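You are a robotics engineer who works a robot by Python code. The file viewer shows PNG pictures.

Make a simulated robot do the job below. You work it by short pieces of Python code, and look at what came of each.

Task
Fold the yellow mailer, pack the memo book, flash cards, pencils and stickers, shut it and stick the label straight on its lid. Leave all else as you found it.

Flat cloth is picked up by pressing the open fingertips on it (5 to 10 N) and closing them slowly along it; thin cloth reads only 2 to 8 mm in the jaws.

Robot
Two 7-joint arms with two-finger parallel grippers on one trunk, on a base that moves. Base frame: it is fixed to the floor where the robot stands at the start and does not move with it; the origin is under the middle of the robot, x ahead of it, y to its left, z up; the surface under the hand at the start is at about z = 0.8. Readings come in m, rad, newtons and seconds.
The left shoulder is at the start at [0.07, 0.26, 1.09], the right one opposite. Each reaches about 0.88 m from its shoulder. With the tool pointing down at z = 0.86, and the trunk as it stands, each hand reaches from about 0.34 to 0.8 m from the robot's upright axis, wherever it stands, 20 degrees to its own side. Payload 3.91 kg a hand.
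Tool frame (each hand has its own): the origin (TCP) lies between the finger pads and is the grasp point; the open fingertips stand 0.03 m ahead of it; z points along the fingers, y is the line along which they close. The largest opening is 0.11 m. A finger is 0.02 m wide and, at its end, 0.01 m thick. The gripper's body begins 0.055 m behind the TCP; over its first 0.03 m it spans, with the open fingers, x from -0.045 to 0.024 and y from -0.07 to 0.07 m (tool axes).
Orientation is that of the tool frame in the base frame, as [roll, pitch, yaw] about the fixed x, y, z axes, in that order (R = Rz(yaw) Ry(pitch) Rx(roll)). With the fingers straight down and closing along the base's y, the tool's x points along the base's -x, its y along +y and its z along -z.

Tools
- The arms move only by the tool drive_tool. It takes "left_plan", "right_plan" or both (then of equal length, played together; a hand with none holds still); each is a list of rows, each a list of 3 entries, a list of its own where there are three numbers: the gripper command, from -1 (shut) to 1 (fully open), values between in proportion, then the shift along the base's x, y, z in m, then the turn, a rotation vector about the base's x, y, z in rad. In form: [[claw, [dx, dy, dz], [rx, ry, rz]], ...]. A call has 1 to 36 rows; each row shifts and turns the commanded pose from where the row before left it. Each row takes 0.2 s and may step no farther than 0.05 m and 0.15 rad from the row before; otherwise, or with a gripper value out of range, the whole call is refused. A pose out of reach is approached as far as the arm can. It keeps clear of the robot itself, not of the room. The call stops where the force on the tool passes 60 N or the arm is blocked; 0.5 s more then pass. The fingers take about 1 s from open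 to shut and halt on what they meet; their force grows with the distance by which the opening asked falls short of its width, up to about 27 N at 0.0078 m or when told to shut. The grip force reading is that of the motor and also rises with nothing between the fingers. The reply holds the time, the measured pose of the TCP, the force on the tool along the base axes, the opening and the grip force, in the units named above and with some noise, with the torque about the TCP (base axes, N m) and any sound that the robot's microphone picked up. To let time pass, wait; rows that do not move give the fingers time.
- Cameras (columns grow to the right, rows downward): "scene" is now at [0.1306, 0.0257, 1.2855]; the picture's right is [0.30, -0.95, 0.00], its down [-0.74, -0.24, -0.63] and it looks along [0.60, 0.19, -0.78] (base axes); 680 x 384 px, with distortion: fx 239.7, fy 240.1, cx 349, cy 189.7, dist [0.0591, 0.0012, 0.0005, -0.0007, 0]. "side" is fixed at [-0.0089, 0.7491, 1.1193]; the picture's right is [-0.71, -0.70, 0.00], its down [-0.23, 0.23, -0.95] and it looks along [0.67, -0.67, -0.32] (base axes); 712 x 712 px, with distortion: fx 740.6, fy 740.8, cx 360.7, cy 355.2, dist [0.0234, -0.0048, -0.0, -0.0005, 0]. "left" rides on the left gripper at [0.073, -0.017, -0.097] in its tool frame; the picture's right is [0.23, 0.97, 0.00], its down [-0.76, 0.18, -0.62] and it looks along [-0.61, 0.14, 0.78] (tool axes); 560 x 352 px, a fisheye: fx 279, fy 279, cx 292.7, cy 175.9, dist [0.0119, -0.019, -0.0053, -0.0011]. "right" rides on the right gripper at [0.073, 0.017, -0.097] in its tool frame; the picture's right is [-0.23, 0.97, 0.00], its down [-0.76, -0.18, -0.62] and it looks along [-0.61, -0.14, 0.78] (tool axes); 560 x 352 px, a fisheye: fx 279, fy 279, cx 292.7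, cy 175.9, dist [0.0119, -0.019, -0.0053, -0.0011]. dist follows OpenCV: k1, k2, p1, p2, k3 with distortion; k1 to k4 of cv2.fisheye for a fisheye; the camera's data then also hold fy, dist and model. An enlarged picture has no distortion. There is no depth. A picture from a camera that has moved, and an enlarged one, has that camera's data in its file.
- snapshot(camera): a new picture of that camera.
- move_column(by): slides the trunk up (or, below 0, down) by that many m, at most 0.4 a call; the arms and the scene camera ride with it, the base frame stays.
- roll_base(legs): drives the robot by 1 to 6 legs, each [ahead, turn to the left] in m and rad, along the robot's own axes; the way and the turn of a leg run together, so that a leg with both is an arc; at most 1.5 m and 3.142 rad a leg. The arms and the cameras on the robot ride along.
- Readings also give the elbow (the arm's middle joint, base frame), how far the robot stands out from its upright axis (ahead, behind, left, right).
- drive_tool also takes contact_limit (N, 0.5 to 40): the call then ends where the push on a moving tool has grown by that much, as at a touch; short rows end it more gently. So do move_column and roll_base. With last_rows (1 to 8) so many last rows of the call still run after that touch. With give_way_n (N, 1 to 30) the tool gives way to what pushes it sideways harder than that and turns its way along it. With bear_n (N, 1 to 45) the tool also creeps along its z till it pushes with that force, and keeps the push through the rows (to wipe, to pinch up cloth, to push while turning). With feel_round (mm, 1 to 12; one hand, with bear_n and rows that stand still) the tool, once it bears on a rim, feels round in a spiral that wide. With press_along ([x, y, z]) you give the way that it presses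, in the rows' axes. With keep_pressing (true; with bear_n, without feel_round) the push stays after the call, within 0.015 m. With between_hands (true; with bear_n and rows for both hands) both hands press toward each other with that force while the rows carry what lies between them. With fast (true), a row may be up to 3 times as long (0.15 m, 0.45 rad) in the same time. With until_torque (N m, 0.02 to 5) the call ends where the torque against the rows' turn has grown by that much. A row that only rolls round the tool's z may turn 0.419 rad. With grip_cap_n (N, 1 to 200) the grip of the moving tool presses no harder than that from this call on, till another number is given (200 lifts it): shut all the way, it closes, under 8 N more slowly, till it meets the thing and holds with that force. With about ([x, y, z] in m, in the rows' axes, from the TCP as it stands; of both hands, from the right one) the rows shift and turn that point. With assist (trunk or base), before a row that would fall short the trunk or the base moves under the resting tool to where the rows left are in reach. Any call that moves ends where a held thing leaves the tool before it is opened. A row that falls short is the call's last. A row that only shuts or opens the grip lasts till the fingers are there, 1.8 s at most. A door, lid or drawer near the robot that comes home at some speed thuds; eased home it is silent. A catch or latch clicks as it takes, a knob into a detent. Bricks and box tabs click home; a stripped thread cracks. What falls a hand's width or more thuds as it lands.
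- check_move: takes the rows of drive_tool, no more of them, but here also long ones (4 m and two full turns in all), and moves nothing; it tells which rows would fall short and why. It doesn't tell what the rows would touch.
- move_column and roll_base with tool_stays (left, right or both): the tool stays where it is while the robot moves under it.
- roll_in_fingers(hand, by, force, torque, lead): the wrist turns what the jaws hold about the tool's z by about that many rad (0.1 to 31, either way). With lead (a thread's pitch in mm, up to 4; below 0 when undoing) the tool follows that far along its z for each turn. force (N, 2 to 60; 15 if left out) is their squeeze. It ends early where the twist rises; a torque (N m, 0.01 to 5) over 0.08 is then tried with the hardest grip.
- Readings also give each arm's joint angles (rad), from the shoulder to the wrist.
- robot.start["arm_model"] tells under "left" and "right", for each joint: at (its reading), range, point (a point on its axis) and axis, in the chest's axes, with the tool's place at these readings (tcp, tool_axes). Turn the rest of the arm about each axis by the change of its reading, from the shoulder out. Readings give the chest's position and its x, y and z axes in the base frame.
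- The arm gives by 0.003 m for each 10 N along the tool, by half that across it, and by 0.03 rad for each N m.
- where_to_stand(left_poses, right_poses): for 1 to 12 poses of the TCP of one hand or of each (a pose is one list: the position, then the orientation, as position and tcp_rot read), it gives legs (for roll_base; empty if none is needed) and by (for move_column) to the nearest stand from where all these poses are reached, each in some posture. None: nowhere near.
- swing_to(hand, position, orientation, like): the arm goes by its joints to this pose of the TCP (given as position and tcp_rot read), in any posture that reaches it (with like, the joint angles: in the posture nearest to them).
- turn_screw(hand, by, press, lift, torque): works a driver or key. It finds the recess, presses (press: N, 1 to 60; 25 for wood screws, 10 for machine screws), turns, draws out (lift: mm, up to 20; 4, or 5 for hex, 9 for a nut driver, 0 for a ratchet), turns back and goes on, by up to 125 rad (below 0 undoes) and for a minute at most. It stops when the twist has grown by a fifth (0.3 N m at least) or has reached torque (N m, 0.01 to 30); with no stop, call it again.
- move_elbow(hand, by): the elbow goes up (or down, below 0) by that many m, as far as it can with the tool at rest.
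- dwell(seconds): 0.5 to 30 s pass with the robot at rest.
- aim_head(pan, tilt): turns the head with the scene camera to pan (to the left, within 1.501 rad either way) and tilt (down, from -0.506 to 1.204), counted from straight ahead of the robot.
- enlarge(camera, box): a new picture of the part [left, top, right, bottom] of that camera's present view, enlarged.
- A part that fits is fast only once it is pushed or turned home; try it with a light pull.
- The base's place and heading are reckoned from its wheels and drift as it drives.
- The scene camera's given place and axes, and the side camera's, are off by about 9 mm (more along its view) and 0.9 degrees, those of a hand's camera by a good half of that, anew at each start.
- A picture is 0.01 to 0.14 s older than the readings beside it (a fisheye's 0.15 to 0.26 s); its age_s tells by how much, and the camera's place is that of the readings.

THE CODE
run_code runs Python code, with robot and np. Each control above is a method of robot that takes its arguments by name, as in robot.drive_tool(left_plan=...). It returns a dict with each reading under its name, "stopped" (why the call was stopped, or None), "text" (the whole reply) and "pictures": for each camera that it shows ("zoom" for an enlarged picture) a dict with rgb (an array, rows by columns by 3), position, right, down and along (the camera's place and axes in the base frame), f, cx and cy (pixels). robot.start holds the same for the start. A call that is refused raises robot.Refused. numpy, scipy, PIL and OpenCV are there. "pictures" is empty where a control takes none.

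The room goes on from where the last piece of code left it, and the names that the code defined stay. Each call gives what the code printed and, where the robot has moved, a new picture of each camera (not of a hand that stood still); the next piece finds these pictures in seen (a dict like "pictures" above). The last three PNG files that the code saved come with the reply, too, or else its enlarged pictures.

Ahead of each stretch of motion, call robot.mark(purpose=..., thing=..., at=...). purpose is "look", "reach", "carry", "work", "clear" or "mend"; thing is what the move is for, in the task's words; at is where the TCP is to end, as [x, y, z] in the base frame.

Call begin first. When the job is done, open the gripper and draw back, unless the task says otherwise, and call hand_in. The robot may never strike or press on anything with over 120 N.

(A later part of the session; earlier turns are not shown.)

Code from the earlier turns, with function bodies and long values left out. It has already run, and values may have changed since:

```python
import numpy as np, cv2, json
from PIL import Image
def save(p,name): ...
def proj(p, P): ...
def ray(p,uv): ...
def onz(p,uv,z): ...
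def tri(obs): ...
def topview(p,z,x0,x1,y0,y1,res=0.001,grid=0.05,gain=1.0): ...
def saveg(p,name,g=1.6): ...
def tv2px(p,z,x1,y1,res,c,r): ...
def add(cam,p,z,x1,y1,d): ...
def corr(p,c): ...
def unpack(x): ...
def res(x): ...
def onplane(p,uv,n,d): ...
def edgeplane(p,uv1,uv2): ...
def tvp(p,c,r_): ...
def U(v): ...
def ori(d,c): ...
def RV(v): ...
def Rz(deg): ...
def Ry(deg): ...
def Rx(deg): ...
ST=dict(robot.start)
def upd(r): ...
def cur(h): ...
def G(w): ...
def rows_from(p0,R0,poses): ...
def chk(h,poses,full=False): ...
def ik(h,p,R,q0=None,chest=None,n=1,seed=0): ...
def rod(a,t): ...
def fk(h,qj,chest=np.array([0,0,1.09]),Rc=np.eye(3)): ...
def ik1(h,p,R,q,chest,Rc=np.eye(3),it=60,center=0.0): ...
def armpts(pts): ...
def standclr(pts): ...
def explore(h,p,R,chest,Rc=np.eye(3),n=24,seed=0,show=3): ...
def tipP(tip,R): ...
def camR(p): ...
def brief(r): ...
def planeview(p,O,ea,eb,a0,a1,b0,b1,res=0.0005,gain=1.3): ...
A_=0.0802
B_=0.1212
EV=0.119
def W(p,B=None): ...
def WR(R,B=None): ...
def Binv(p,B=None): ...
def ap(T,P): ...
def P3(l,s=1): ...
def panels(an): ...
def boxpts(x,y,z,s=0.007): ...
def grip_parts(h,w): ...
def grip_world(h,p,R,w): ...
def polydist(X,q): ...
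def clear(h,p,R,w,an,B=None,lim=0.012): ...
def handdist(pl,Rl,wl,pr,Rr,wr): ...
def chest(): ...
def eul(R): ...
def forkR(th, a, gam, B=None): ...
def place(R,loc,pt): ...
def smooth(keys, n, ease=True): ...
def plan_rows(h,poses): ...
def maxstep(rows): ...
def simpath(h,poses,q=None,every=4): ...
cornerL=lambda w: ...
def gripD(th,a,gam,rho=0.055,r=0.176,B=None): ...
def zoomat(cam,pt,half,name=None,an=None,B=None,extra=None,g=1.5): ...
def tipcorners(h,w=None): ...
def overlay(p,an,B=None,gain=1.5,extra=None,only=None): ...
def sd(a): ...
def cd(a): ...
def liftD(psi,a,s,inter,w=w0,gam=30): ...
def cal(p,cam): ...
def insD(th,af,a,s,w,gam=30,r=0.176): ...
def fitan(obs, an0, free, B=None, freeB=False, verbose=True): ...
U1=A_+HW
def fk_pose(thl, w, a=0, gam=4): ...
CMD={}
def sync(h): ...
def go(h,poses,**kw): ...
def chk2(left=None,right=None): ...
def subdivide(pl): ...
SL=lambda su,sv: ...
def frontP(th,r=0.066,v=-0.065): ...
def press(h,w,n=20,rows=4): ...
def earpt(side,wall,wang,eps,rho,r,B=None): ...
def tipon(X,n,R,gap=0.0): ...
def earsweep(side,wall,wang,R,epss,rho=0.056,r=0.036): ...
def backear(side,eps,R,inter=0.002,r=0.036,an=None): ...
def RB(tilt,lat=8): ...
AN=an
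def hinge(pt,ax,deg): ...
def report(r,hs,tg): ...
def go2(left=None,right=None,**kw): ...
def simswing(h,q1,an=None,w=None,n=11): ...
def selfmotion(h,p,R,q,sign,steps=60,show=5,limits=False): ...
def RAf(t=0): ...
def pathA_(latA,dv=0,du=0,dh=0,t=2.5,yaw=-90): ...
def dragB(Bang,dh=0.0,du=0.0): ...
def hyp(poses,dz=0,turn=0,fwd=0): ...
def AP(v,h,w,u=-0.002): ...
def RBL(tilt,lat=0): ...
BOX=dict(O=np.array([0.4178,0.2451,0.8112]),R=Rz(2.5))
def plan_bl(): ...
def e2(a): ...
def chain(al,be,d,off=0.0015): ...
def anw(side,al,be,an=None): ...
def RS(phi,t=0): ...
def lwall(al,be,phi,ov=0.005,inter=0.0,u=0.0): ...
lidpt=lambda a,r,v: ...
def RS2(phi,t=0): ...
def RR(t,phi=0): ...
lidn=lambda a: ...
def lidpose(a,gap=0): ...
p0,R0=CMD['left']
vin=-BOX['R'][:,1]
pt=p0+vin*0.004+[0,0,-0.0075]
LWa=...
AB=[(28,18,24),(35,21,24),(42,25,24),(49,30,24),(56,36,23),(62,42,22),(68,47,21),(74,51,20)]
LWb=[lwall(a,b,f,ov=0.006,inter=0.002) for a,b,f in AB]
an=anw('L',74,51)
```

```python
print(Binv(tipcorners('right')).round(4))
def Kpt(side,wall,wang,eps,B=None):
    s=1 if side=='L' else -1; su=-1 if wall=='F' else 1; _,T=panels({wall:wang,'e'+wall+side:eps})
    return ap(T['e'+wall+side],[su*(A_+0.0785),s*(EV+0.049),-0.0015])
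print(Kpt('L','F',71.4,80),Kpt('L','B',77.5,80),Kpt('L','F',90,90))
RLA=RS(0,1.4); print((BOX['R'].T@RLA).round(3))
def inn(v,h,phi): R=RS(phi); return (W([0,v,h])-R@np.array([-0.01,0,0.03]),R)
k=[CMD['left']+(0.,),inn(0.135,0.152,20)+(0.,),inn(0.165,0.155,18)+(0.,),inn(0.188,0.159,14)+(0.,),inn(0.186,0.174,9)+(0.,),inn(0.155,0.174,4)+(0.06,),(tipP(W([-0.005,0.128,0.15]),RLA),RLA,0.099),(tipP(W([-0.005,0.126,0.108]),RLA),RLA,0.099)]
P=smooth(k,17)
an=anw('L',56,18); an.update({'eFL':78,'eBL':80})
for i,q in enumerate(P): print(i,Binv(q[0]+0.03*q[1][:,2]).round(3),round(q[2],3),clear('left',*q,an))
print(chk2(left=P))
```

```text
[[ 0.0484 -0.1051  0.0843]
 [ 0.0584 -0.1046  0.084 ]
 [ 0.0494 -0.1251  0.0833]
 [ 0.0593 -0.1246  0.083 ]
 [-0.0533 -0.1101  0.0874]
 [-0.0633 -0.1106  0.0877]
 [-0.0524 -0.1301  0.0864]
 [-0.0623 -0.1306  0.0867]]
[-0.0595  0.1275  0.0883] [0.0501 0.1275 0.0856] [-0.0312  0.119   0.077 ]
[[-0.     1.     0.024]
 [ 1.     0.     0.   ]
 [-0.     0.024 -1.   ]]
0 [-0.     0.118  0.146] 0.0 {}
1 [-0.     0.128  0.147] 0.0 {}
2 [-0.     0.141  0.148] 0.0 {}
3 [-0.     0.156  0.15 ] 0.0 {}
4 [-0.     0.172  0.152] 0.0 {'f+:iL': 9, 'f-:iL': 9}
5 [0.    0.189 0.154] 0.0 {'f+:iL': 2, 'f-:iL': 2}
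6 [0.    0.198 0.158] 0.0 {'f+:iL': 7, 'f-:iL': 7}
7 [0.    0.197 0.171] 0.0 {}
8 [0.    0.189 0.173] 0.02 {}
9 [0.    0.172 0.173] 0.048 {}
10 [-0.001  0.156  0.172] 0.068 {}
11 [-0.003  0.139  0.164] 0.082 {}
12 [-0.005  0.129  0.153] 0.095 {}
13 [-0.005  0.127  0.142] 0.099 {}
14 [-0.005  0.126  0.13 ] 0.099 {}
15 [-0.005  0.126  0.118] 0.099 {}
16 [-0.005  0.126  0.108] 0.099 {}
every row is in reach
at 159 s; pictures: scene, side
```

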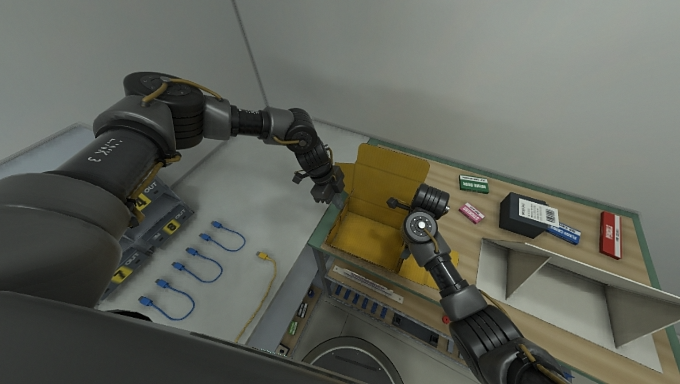

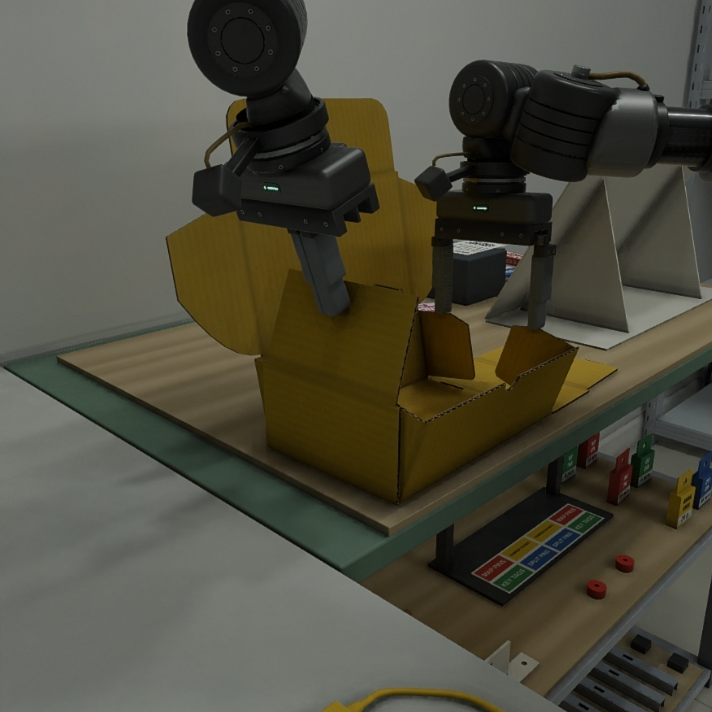

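```python
RLA=RS(0,-1.4)
k=[CMD['left']+(0.,),inn(0.135,0.152,20)+(0.,),inn(0.165,0.155,18)+(0.,),inn(0.188,0.159,14)+(0.,),inn(0.186,0.174,9)+(0.,),inn(0.155,0.174,4)+(0.06,),(tipP(W([-0.005,0.128,0.15]),RLA),RLA,0.099),(tipP(W([-0.005,0.126,0.108]),RLA),RLA,0.099)]
P=smooth(k,17)
robot.mark(purpose='clear',thing='yellow mailer: left side wall',at=[float(x) for x in P[7][0]])
r=go('left',P[:8])
zs=zoomat('side',W([0.0,0.13,0.07]),200,'a.png',an)
```

```text
stopped: None
left [0.4081 0.4479 1.0117] err mm [-0.9  1.   0.2] rot err [-0.  -0.5  0.1] open 0.0002 gf 21.6
   left F [-1.0, 0.6, -0.4] T [0.0, -0.02, -0.02] q [ 1.51  0.56 -1.98  1.53 -1.    0.08  0.82] elb [0.23 0.62 1.37] 
   right F [-0.6, -0.6, 28.5] T [0.03, 0.15, 0.08] q [ 0.42 -0.08 -0.65  1.41  0.88 -1.9   1.44] elb [ 0.2  -0.05  1.07] 29
at 161 s; pictures: scene, left, side, a.png
```

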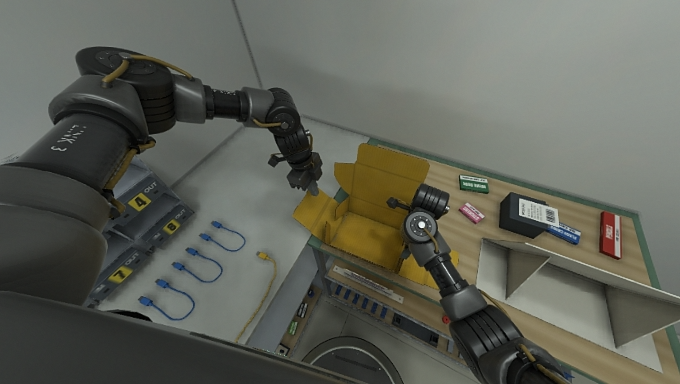

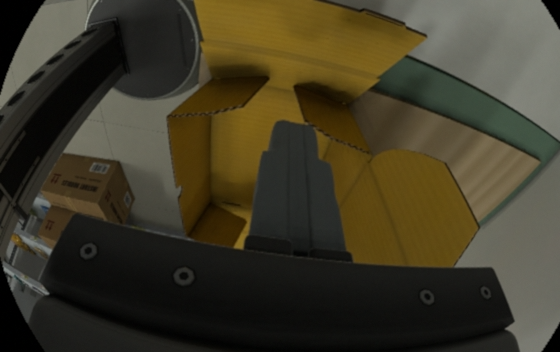

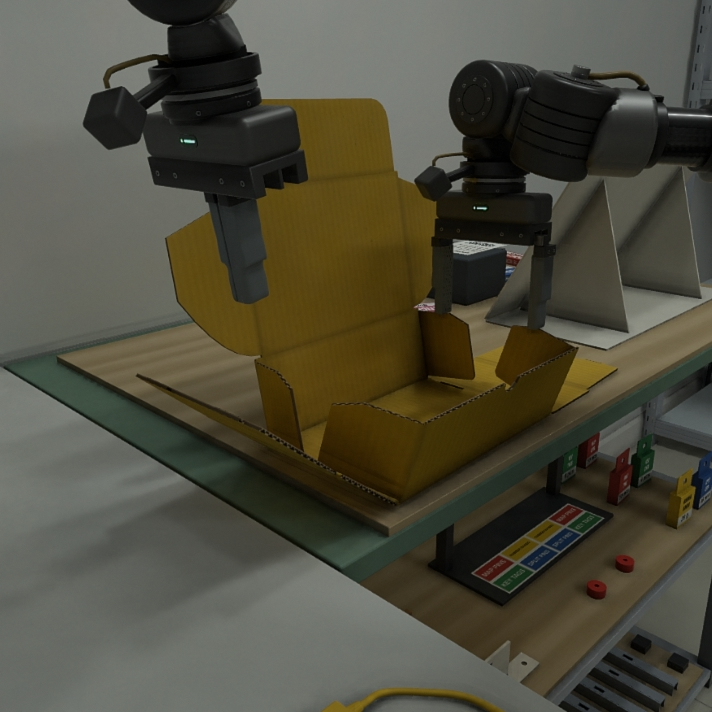

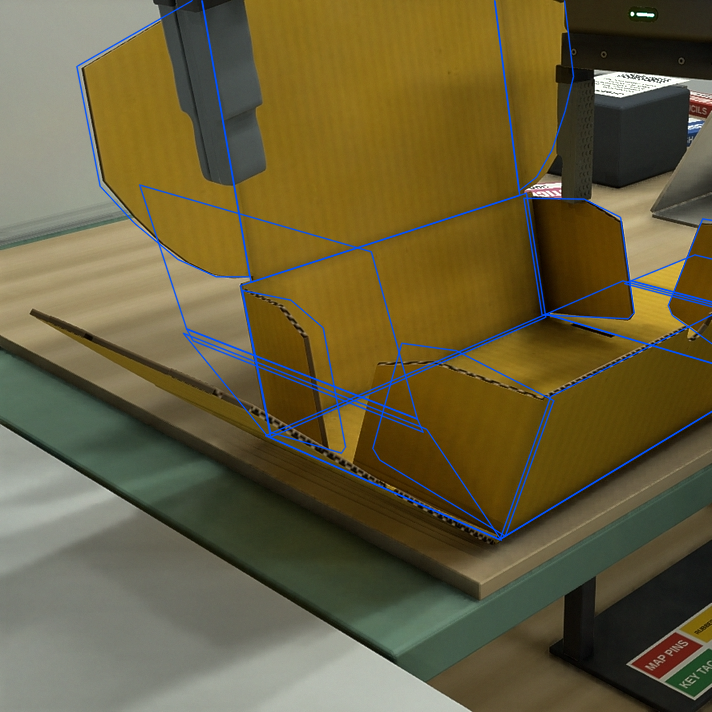

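```python
an=anw('L',35,5); an.update({'eFL':67,'eBL':68})
zl=zoomat('left',W([0.0,0.13,0.07]),125,'a.png',an)
zc=zoomat('scene',W([0.0,0.14,0.05]),55,'b.png',an)
zs=zoomat('side',W([0.0,0.15,0.06]),150,'c.png',an)
```

```text
at 161 s; pictures: a.png, b.png, c.png
```

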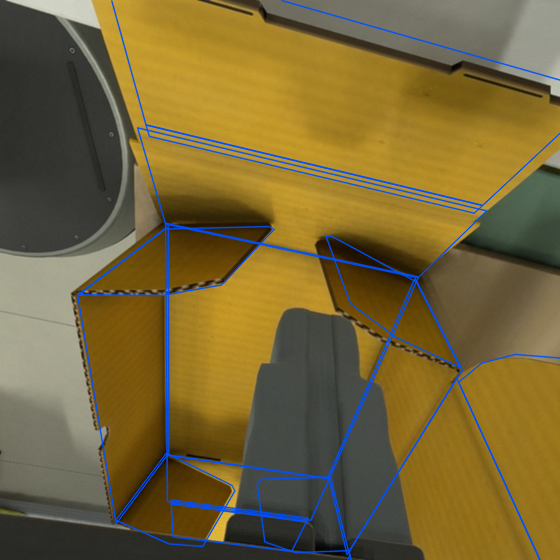

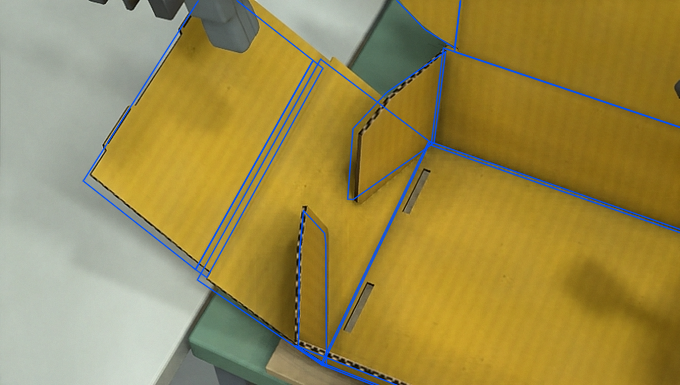

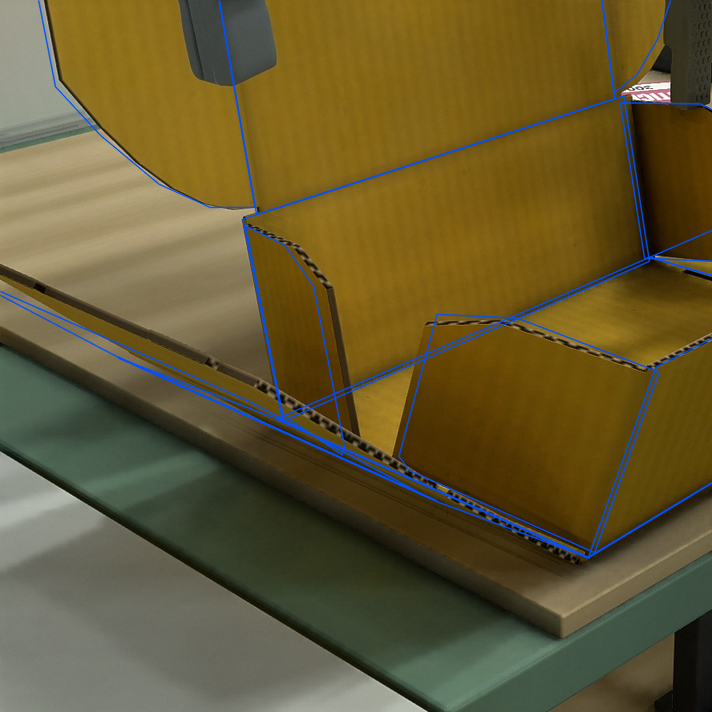

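```python
AN=anw('L',40,4); AN.update({'eFL':67,'eBL':73})
def LP(v,h,w,u=-0.005,R=None): R=RLA if R is None else R; return (tipP(W([u,v,h]),R),R,w)
k=[CMD['left']+(0.101,),LP(0.16,0.15,0.101),LP(0.137,0.115,0.101),LP(0.135,0.095,0.101)]
P=smooth(k,8)
print(chk2(left=P), [clear('left',*q,AN) for q in P[-2:]], round(handdist(*P[-1],*cur('right'),0.103),3))
robot.mark(purpose='reach',thing='yellow mailer: left ears, to hold the blank',at=[float(x) for x in LP(0.135,0.087,0.101)[0]])
r=go('left',P)
print(Binv(tipcorners('left')).round(4))
zl=zoomat('left',W([0.0,0.13,0.08]),170,'a.png',AN)
zs=zoomat('side',W([0.0,0.13,0.08]),130,'b.png',AN)
```

```text
every row is in reach [{}, {'f+:eBL': 9, 'f-:eFL': 9}] 0.101
stopped: None
left [0.4039 0.3805 0.9371] err mm [-3.7  0.7  0.9] rot err [-0.1 -0.4  0.1] open 0.1017 gf 0.1
   left F [-0.6, 0.8, 1.0] T [0.04, -0.01, 0.0] q [ 1.38  0.28 -2.05  1.38 -1.03 -0.06  0.97] elb [0.28 0.53 1.32] 
   right F [-0.4, -0.1, 28.1] T [-0.03, 0.11, 0.1] q [ 0.42 -0.08 -0.65  1.4   0.88 -1.89  1.44] elb [ 0.2  -0.05  1.08] 29
[[ 0.0423  0.1459  0.095 ]
 [ 0.0523  0.1459  0.0948]
 [ 0.0423  0.1259  0.095 ]
 [ 0.0523  0.1259  0.0949]
 [-0.0594  0.1457  0.0968]
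 [-0.0694  0.1457  0.097 ]
 [-0.0593  0.1257  0.0968]
 [-0.0693  0.1257  0.097 ]]
at 164 s; pictures: scene, left, side, a.png, b.png
```

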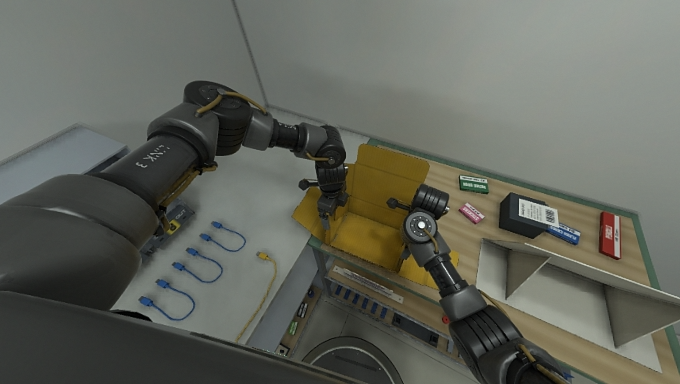

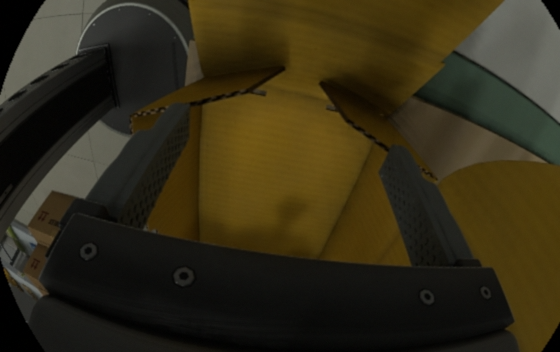

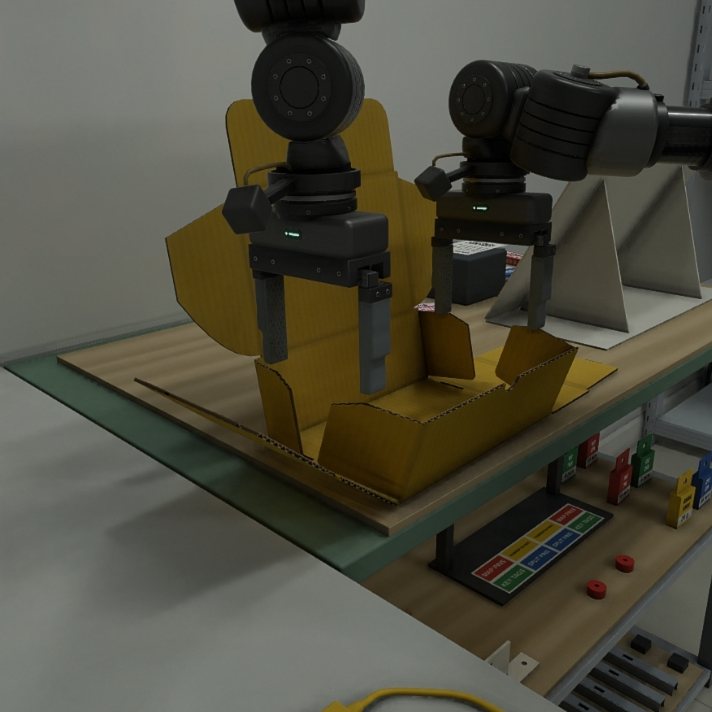

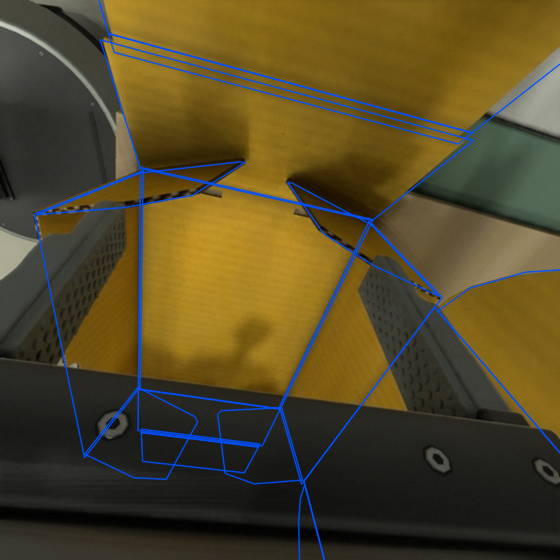

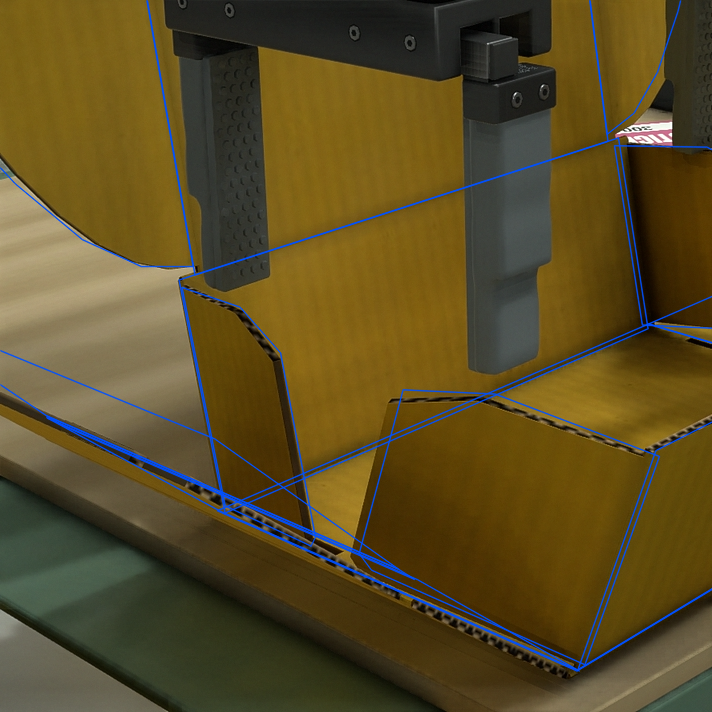

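```python
r=go('left',[LP(0.1345,0.090,0.101,u=-0.0015),LP(0.1345,0.083,0.101,u=-0.0015)],contact_limit=5)
print(Binv(tipcorners('left')).round(4))
F=np.array(ST['left_ft_force']); print(F)
```

```text
stopped: None
left [0.4108 0.3788 0.9271] err mm [-0.4 -0.6  2.9] rot err [-0.1 -0.2  0.1] open 0.1017 gf 0.1
   left F [0.4, 0.8, 4.8] T [0.05, 0.1, -0.04] q [ 1.36  0.26 -2.05  1.32 -1.02 -0.05  0.94] elb [0.28 0.52 1.32] 
   right F [1.3, 0.9, 28.2] T [-0.04, 0.24, 0.07] q [ 0.41 -0.08 -0.65  1.4   0.88 -1.89  1.44] elb [ 0.2  -0.05  1.08] 29
[[ 0.049   0.1439  0.0848]
 [ 0.059   0.1439  0.0846]
 [ 0.0491  0.1239  0.0849]
 [ 0.0591  0.1239  0.0847]
 [-0.0526  0.1437  0.0869]
 [-0.0626  0.1437  0.0871]
 [-0.0526  0.1237  0.087 ]
 [-0.0626  0.1237  0.0872]]
[0.4 0.8 4.8]
at 165 s; pictures: scene, left, side
```

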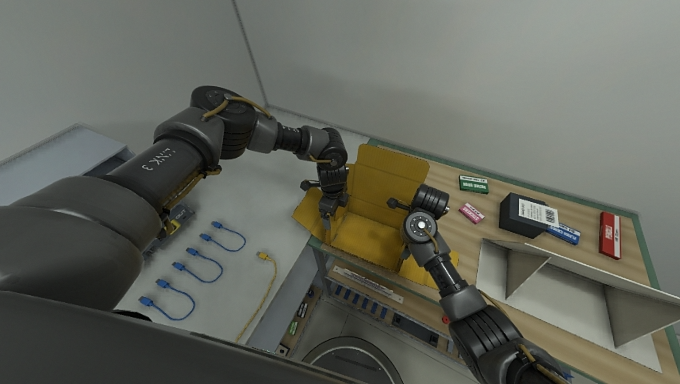

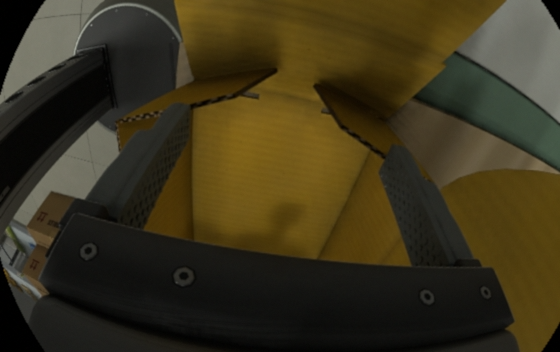

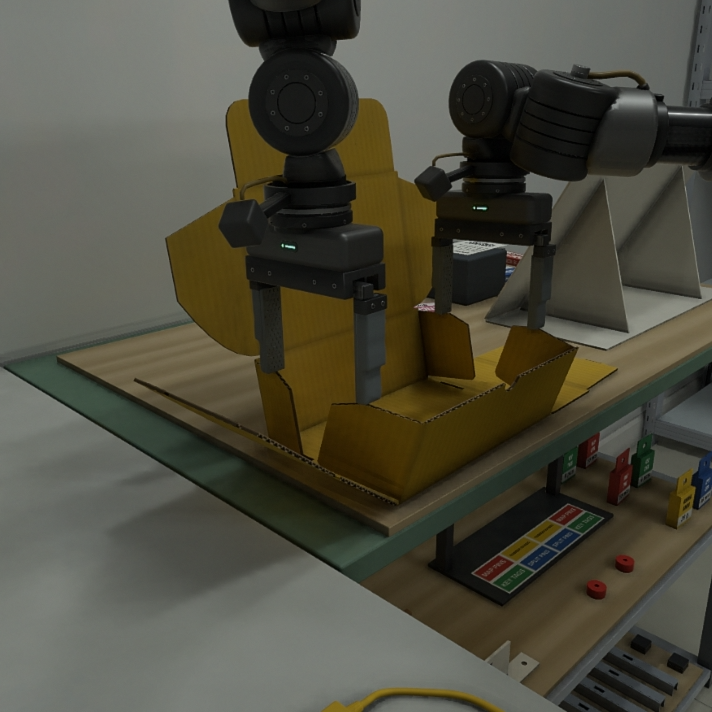

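```python
robot.mark(purpose='work',thing='yellow mailer: left ears held in',at=[float(x) for x in LP(0.117,0.087,0.096)[0]])
r=go('left',[LP(0.131,0.0815,0.101,u=-0.002),LP(0.126,0.0815,0.0965,u=-0.002),LP(0.121,0.0815,0.0965,u=-0.002),LP(0.1165,0.0815,0.0965,u=-0.002)])
print(Binv(tipcorners('left')).round(4))
an=dict(AN); an.update({'eFL':88,'eBL':93})
zl=zoomat('left',W([0.0,0.12,0.06]),170,'a.png',an)
zc=zoomat('scene',W([0.0,0.0,0.05]),80,'b.png',an)
```

```text
stopped: None
left [0.412  0.3623 0.9263] err mm [0.5 0.9 3.6] rot err [ 0.3  0.3 -0.1] open 0.0962 gf 0.0
   left F [3.1, 0.6, 9.2] T [0.09, 0.36, -0.12] q [ 1.36  0.22 -2.05  1.3  -1.04 -0.04  0.96] elb [0.28 0.5  1.32] 
   right F [0.6, -0.9, 28.0] T [-0.06, 0.24, 0.12] q [ 0.42 -0.08 -0.65  1.4   0.88 -1.89  1.44] elb [ 0.2  -0.05  1.08] 29
[[ 0.0466  0.1275  0.0838]
 [ 0.0566  0.1274  0.0835]
 [ 0.0465  0.1075  0.0837]
 [ 0.0565  0.1074  0.0834]
 [-0.0496  0.1276  0.0865]
 [-0.0596  0.1276  0.0868]
 [-0.0496  0.1076  0.0864]
 [-0.0596  0.1076  0.0867]]
at 166 s; pictures: scene, left, side, a.png, b.png
```

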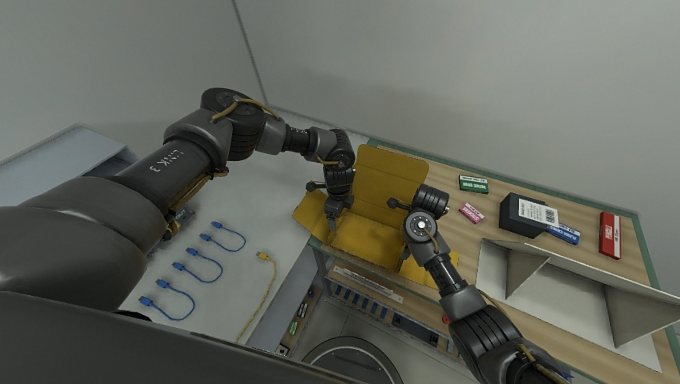

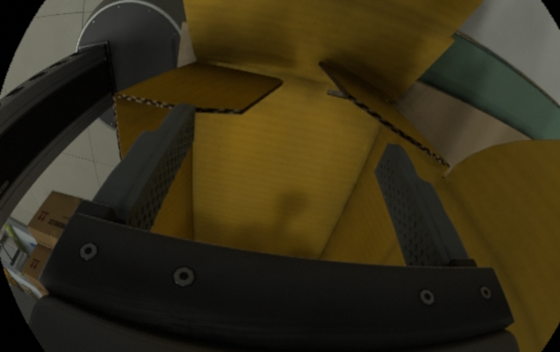

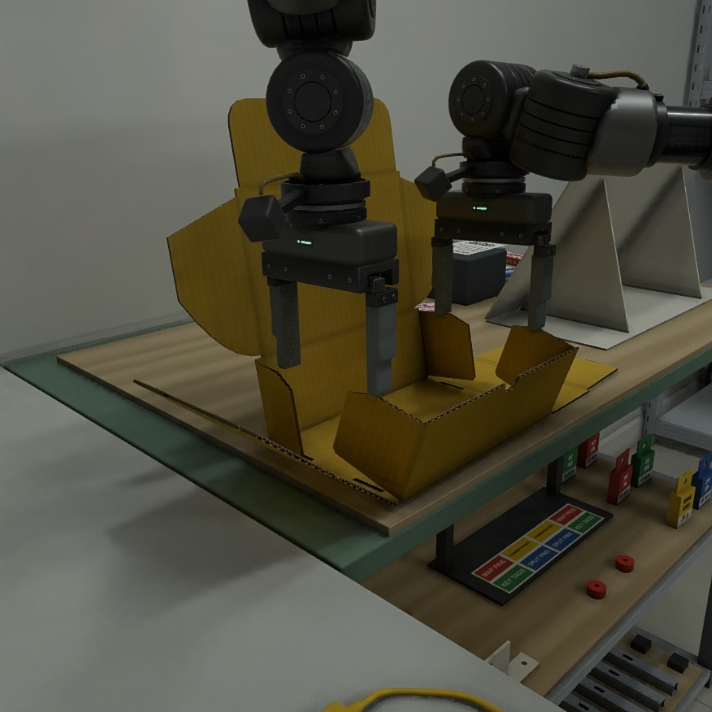

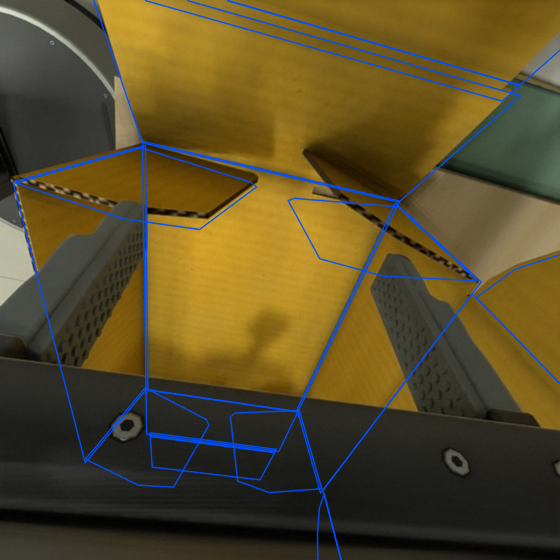

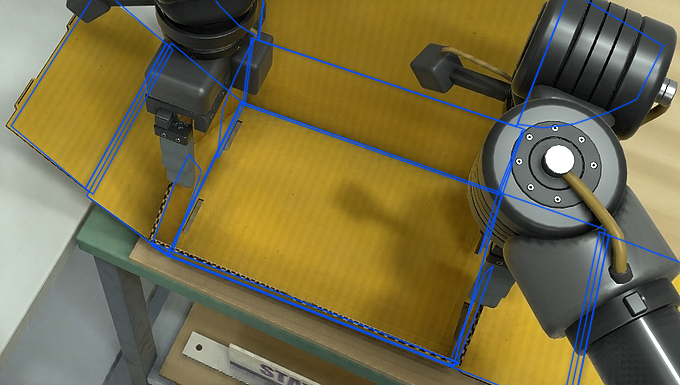

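```python
def LPF(v,t,hf,w,uf=-0.0565):   # pose given by the front fingertip's middle
    R=RS(0,t); return (W([uf,v,hf])-R@np.array([0,-(w/2+0.005),0.03]),R,w)
pc,Rc_=CMD['left']; print(Binv(pc+Rc_@np.array([0,-(0.0965/2+0.005),0.03])))
robot.mark(purpose='mend',thing='yellow mailer: back-left ear slipped from the fingertip',at=[float(x) for x in LPF(0.136,-2.7,0.083,0.101)[0]])
r=go('left',[LPF(0.119,0.6,0.0835,0.0965,-0.0553),LPF(0.128,1.0,0.0835,0.0965,-0.0555),LPF(0.136,0.2,0.0835,0.0965,-0.0565),LPF(0.136,-2.8,0.083,0.0965,-0.0565),LPF(0.136,-2.8,0.083,0.0965,-0.0565),LPF(0.136,-2.8,0.083,0.0965,-0.0565)])
print(Binv(tipcorners('left')).round(4))
an=dict(AN); an.update({'eFL':67,'eBL':73})
zl=zoomat('left',W([0.0,0.12,0.06]),170,'a.png',an)
zs=zoomat('side',W([0.0,0.13,0.08]),100,'b.png',an)
```

```text
[-0.0552  0.1165  0.0828]
stopped: None
left [0.4072 0.3821 0.929 ] err mm [-2.8  1.2  7.4] rot err [ 0.3 -0.7  0.1] open 0.0955 gf 0.1
   left F [-4.18, 0.88, 9.6] T [0.05, -0.32, 0.08] q [ 1.36  0.26 -2.05  1.3  -1.03 -0.03  0.92] elb [0.28 0.52 1.32] 
   right F [2.08, -0.44, 27.71] T [-0.05, 0.41, 0.08] q [ 0.42 -0.08 -0.64  1.39  0.88 -1.89  1.44] elb [ 0.2  -0.05  1.08] 29
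[[ 0.042   0.1475  0.0861]
 [ 0.052   0.1475  0.0857]
 [ 0.042   0.1275  0.086 ]
 [ 0.052   0.1275  0.0857]
 [-0.0534  0.1474  0.0896]
 [-0.0634  0.1474  0.09  ]
 [-0.0534  0.1274  0.0895]
 [-0.0634  0.1274  0.0899]]
at 167 s; pictures: scene, left, side, a.png, b.png
```

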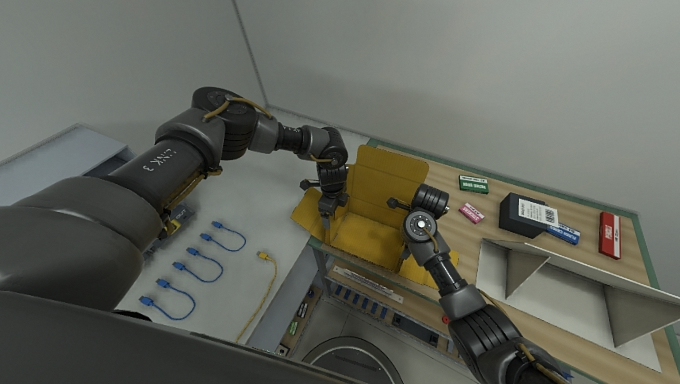

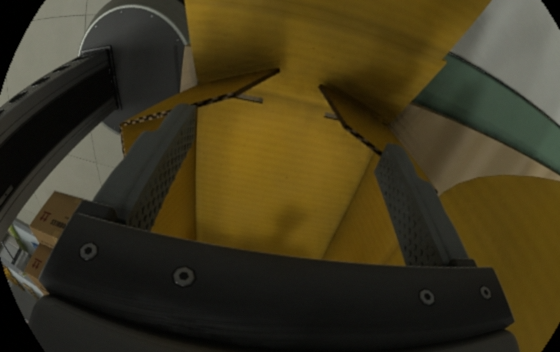

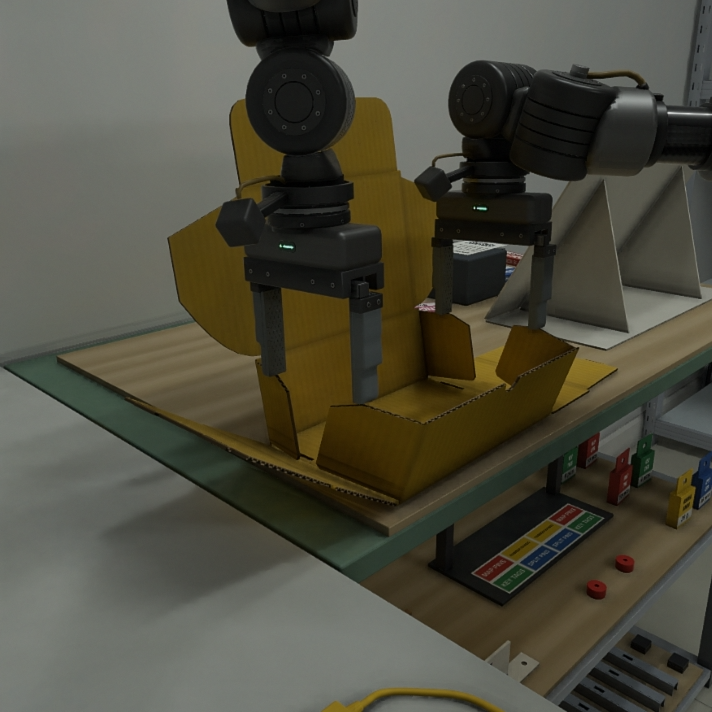

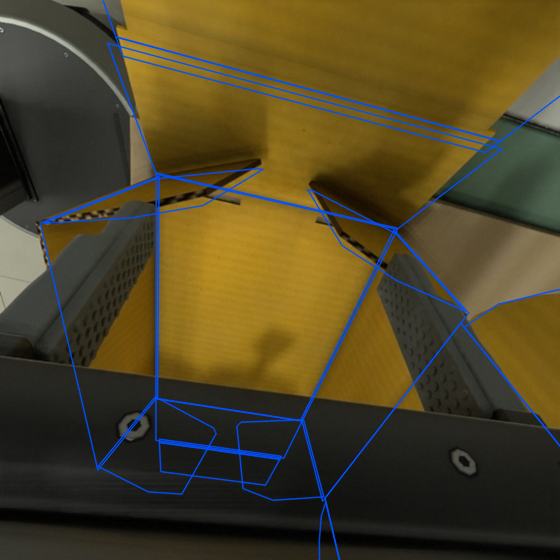

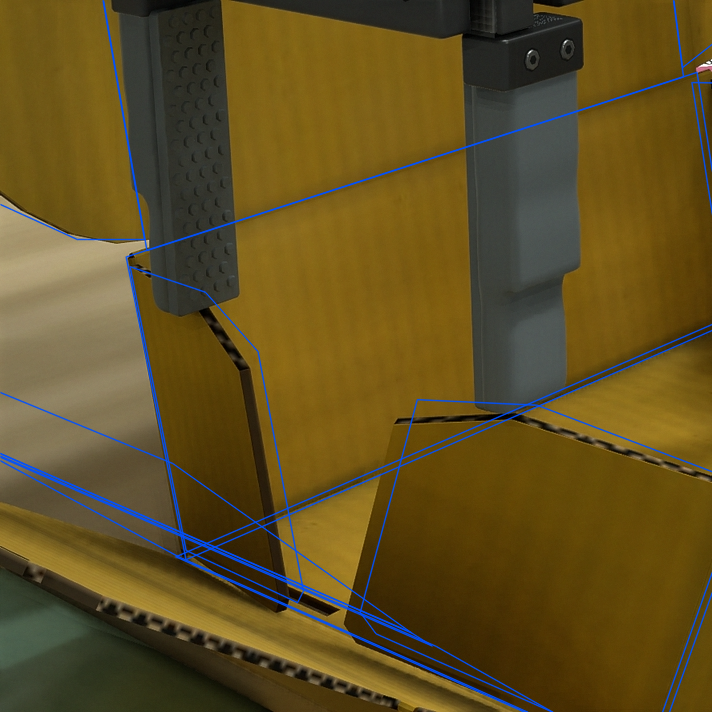

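```python
robot.mark(purpose='work',thing='yellow mailer: left ears held in',at=[float(x) for x in LP(0.116,0.087,0.09)[0]])
Rb=RS(0,-2.2)
r=go('left',[LP(0.136,0.0775,0.0965,-0.004,Rb),LP(0.133,0.0765,0.0965,-0.004,Rb),LP(0.127,0.0765,0.091,-0.0035,Rb),LP(0.121,0.0765,0.091,-0.003,Rb),LP(0.1145,0.0765,0.091,-0.003,Rb),LP(0.1145,0.0765,0.091,-0.003,Rb)])
print(Binv(tipcorners('left')).round(4))
an=dict(AN); an.update({'eFL':88,'eBL':93})
zl=zoomat('left',W([0.0,0.12,0.06]),170,'a.png',an)
zs=zoomat('side',W([0.0,0.13,0.07]),110,'b.png',an)
```

```text
stopped: None
left [0.4113 0.3607 0.9258] err mm [0.3 1.3 8.1] rot err [0.6 0.2 0.2] open 0.0901 gf 0.1
   left F [-1.0, 2.1, 16.2] T [0.16, 0.36, -0.13] q [ 1.35  0.22 -2.04  1.28 -1.05 -0.04  0.95] elb [0.29 0.5  1.31] 
   right F [4.9, 0.4, 27.9] T [-0.06, 0.53, 0.05] q [ 0.42 -0.08 -0.64  1.39  0.88 -1.9   1.44] elb [ 0.2  -0.05  1.08] 29
[[ 0.0423  0.1262  0.0829]
 [ 0.0523  0.1263  0.0825]
 [ 0.0424  0.1062  0.0827]
 [ 0.0524  0.1063  0.0823]
 [-0.0477  0.1259  0.0866]
 [-0.0577  0.1258  0.087 ]
 [-0.0476  0.1059  0.0864]
 [-0.0576  0.1059  0.0868]]
at 169 s; pictures: scene, left, side, a.png, b.png
```

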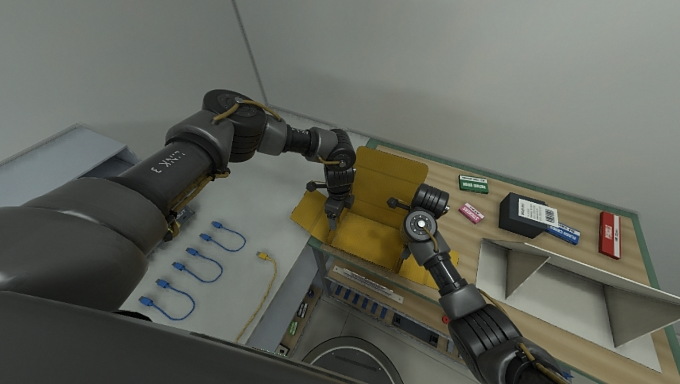

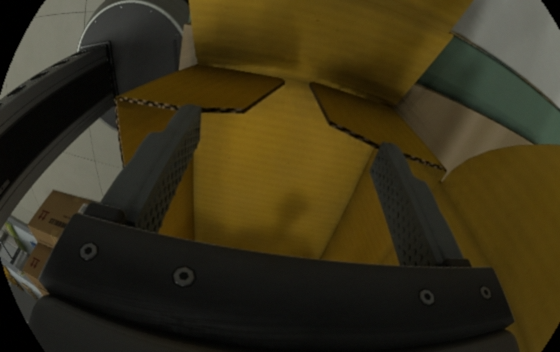

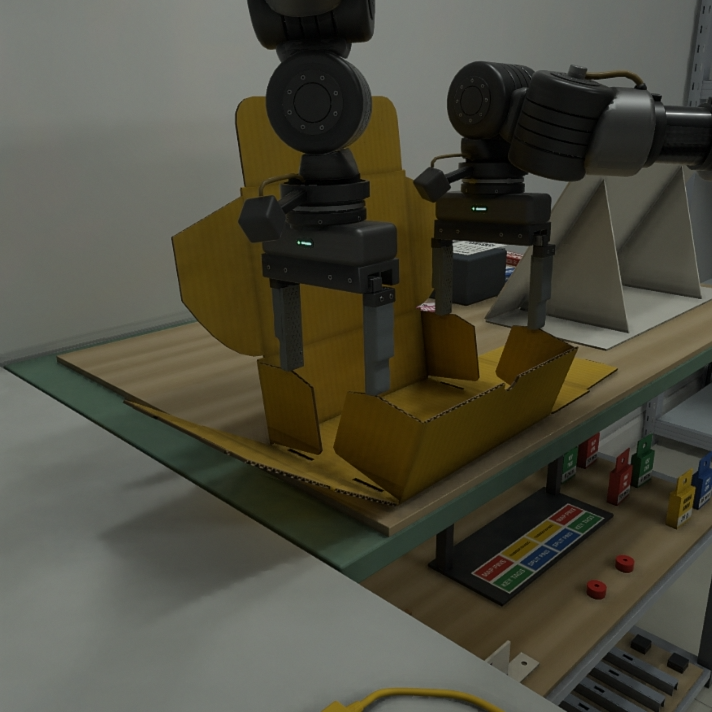

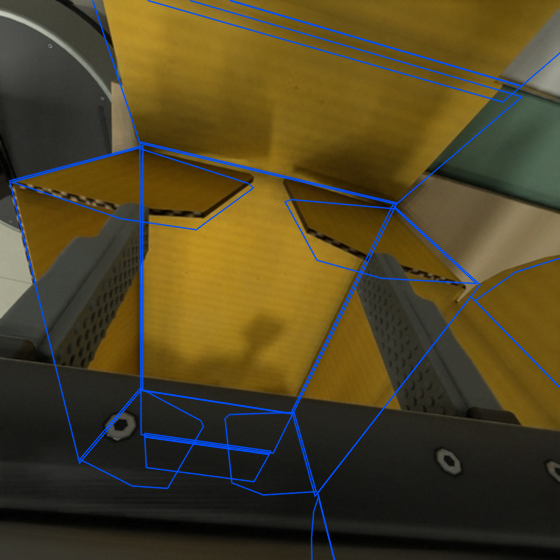

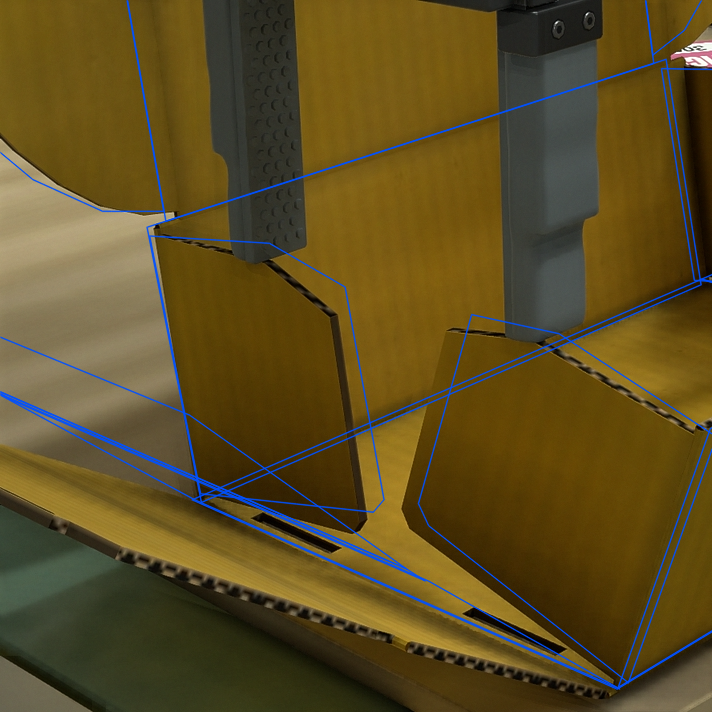

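```python
obs=[(zl,'eFL',(-A_-.068,.194,-.0015),(205,215)),(zl,'eBL',(A_+.066,.194,-.0015),(305,232)),(zl,'F',(-U1,EV,-.0015),(13,183)),(zl,'base',(-A_,B_),(142,147)),(zl,'base',(A_,B_),(395,206)),(zl,'B',(U1,EV,-0.0015),(466,286)),
(zs,'eBL',(A_+.066,.194,-.0015),(334,316)),(zs,'eFL',(-A_-.068,.194,-.0015),(448,329))]
an1,B1=fitan(obs,an,['F','B','eFL','eBL'],freeB=True)
print(Kpt('L','F',an1['F'],an1['eFL']),Kpt('L','B',an1['B'],an1['eBL']))
print(Binv(tipcorners('left'),B1).round(4))
Image.fromarray(overlay(zl,an1,B1,extra=tipcorners('left'))).save('a.png')
```

```text
{'F': 73.2, 'B': 82.4, 'eFL': 83.0, 'eBL': 85.5} [ 0.  -2.  -0.1] res [0.2 1.3 1.1 1.7 0.1 0.7 1.4 1. ]
[-0.0563  0.125   0.0877] [0.0422 0.1229 0.0828]
[[ 0.042   0.1284  0.0829]
 [ 0.052   0.1284  0.0825]
 [ 0.0422  0.1084  0.0827]
 [ 0.0522  0.1084  0.0823]
 [-0.048   0.1278  0.0866]
 [-0.058   0.1277  0.087 ]
 [-0.0479  0.1078  0.0864]
 [-0.0579  0.1077  0.0868]]
at 169 s; pictures: a.png
```

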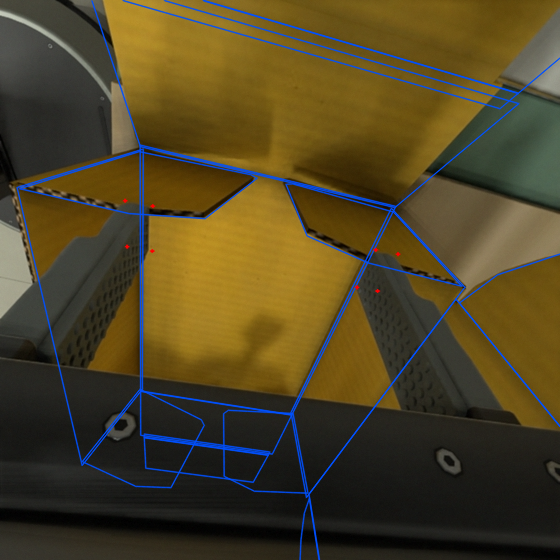

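```python
Bold=dict(BOX)
r=go('left',[LP(0.111,0.0755,0.091,-0.003,Rb),LP(0.1085,0.0745,0.091,-0.003,Rb)])
r=press('left',0.091,28)
BOX=B1; AN.update({k:float(an1[k]) for k in('F','B')}); AN.update({'eFL':90,'eBL':92,'oL':32})
print(Binv(tipcorners('left')).round(4))
zl=zoomat('left',W([0.0,0.12,0.06]),170,'a.png',AN,extra=tipcorners('left'))
zr=zoomat('right',W([0.0,-0.12,0.04]),170,'b.png',AN,extra=tipcorners('right'))
```

```text
stopped: None
left [0.4113 0.356  0.9268] err mm [ 0.1  2.6 11.1] rot err [0.6 0.3 0.2] open 0.0901 gf 0.1
   left F [1.1, 1.3, 19.3] T [0.17, 0.38, -0.04] q [ 1.35  0.2  -2.03  1.27 -1.06 -0.04  0.95] elb [0.28 0.5  1.31] 
   right F [4.5, -0.8, 28.6] T [-0.14, 0.58, 0.06] q [ 0.42 -0.08 -0.64  1.39  0.88 -1.9   1.44] elb [ 0.2  -0.05  1.08] 29
press None [0.4108, 0.353, 0.9266] [-1.2, 0.3, 27.0] [0.25, 0.51, -0.07] 28
[[ 0.0411  0.1206  0.0837]
 [ 0.0511  0.1206  0.0833]
 [ 0.0412  0.1006  0.0836]
 [ 0.0512  0.1006  0.0832]
 [-0.0486  0.1202  0.0873]
 [-0.0586  0.1202  0.0877]
 [-0.0485  0.1002  0.0871]
 [-0.0585  0.1002  0.0875]]
at 171 s; pictures: scene, left, side, a.png, b.png
```

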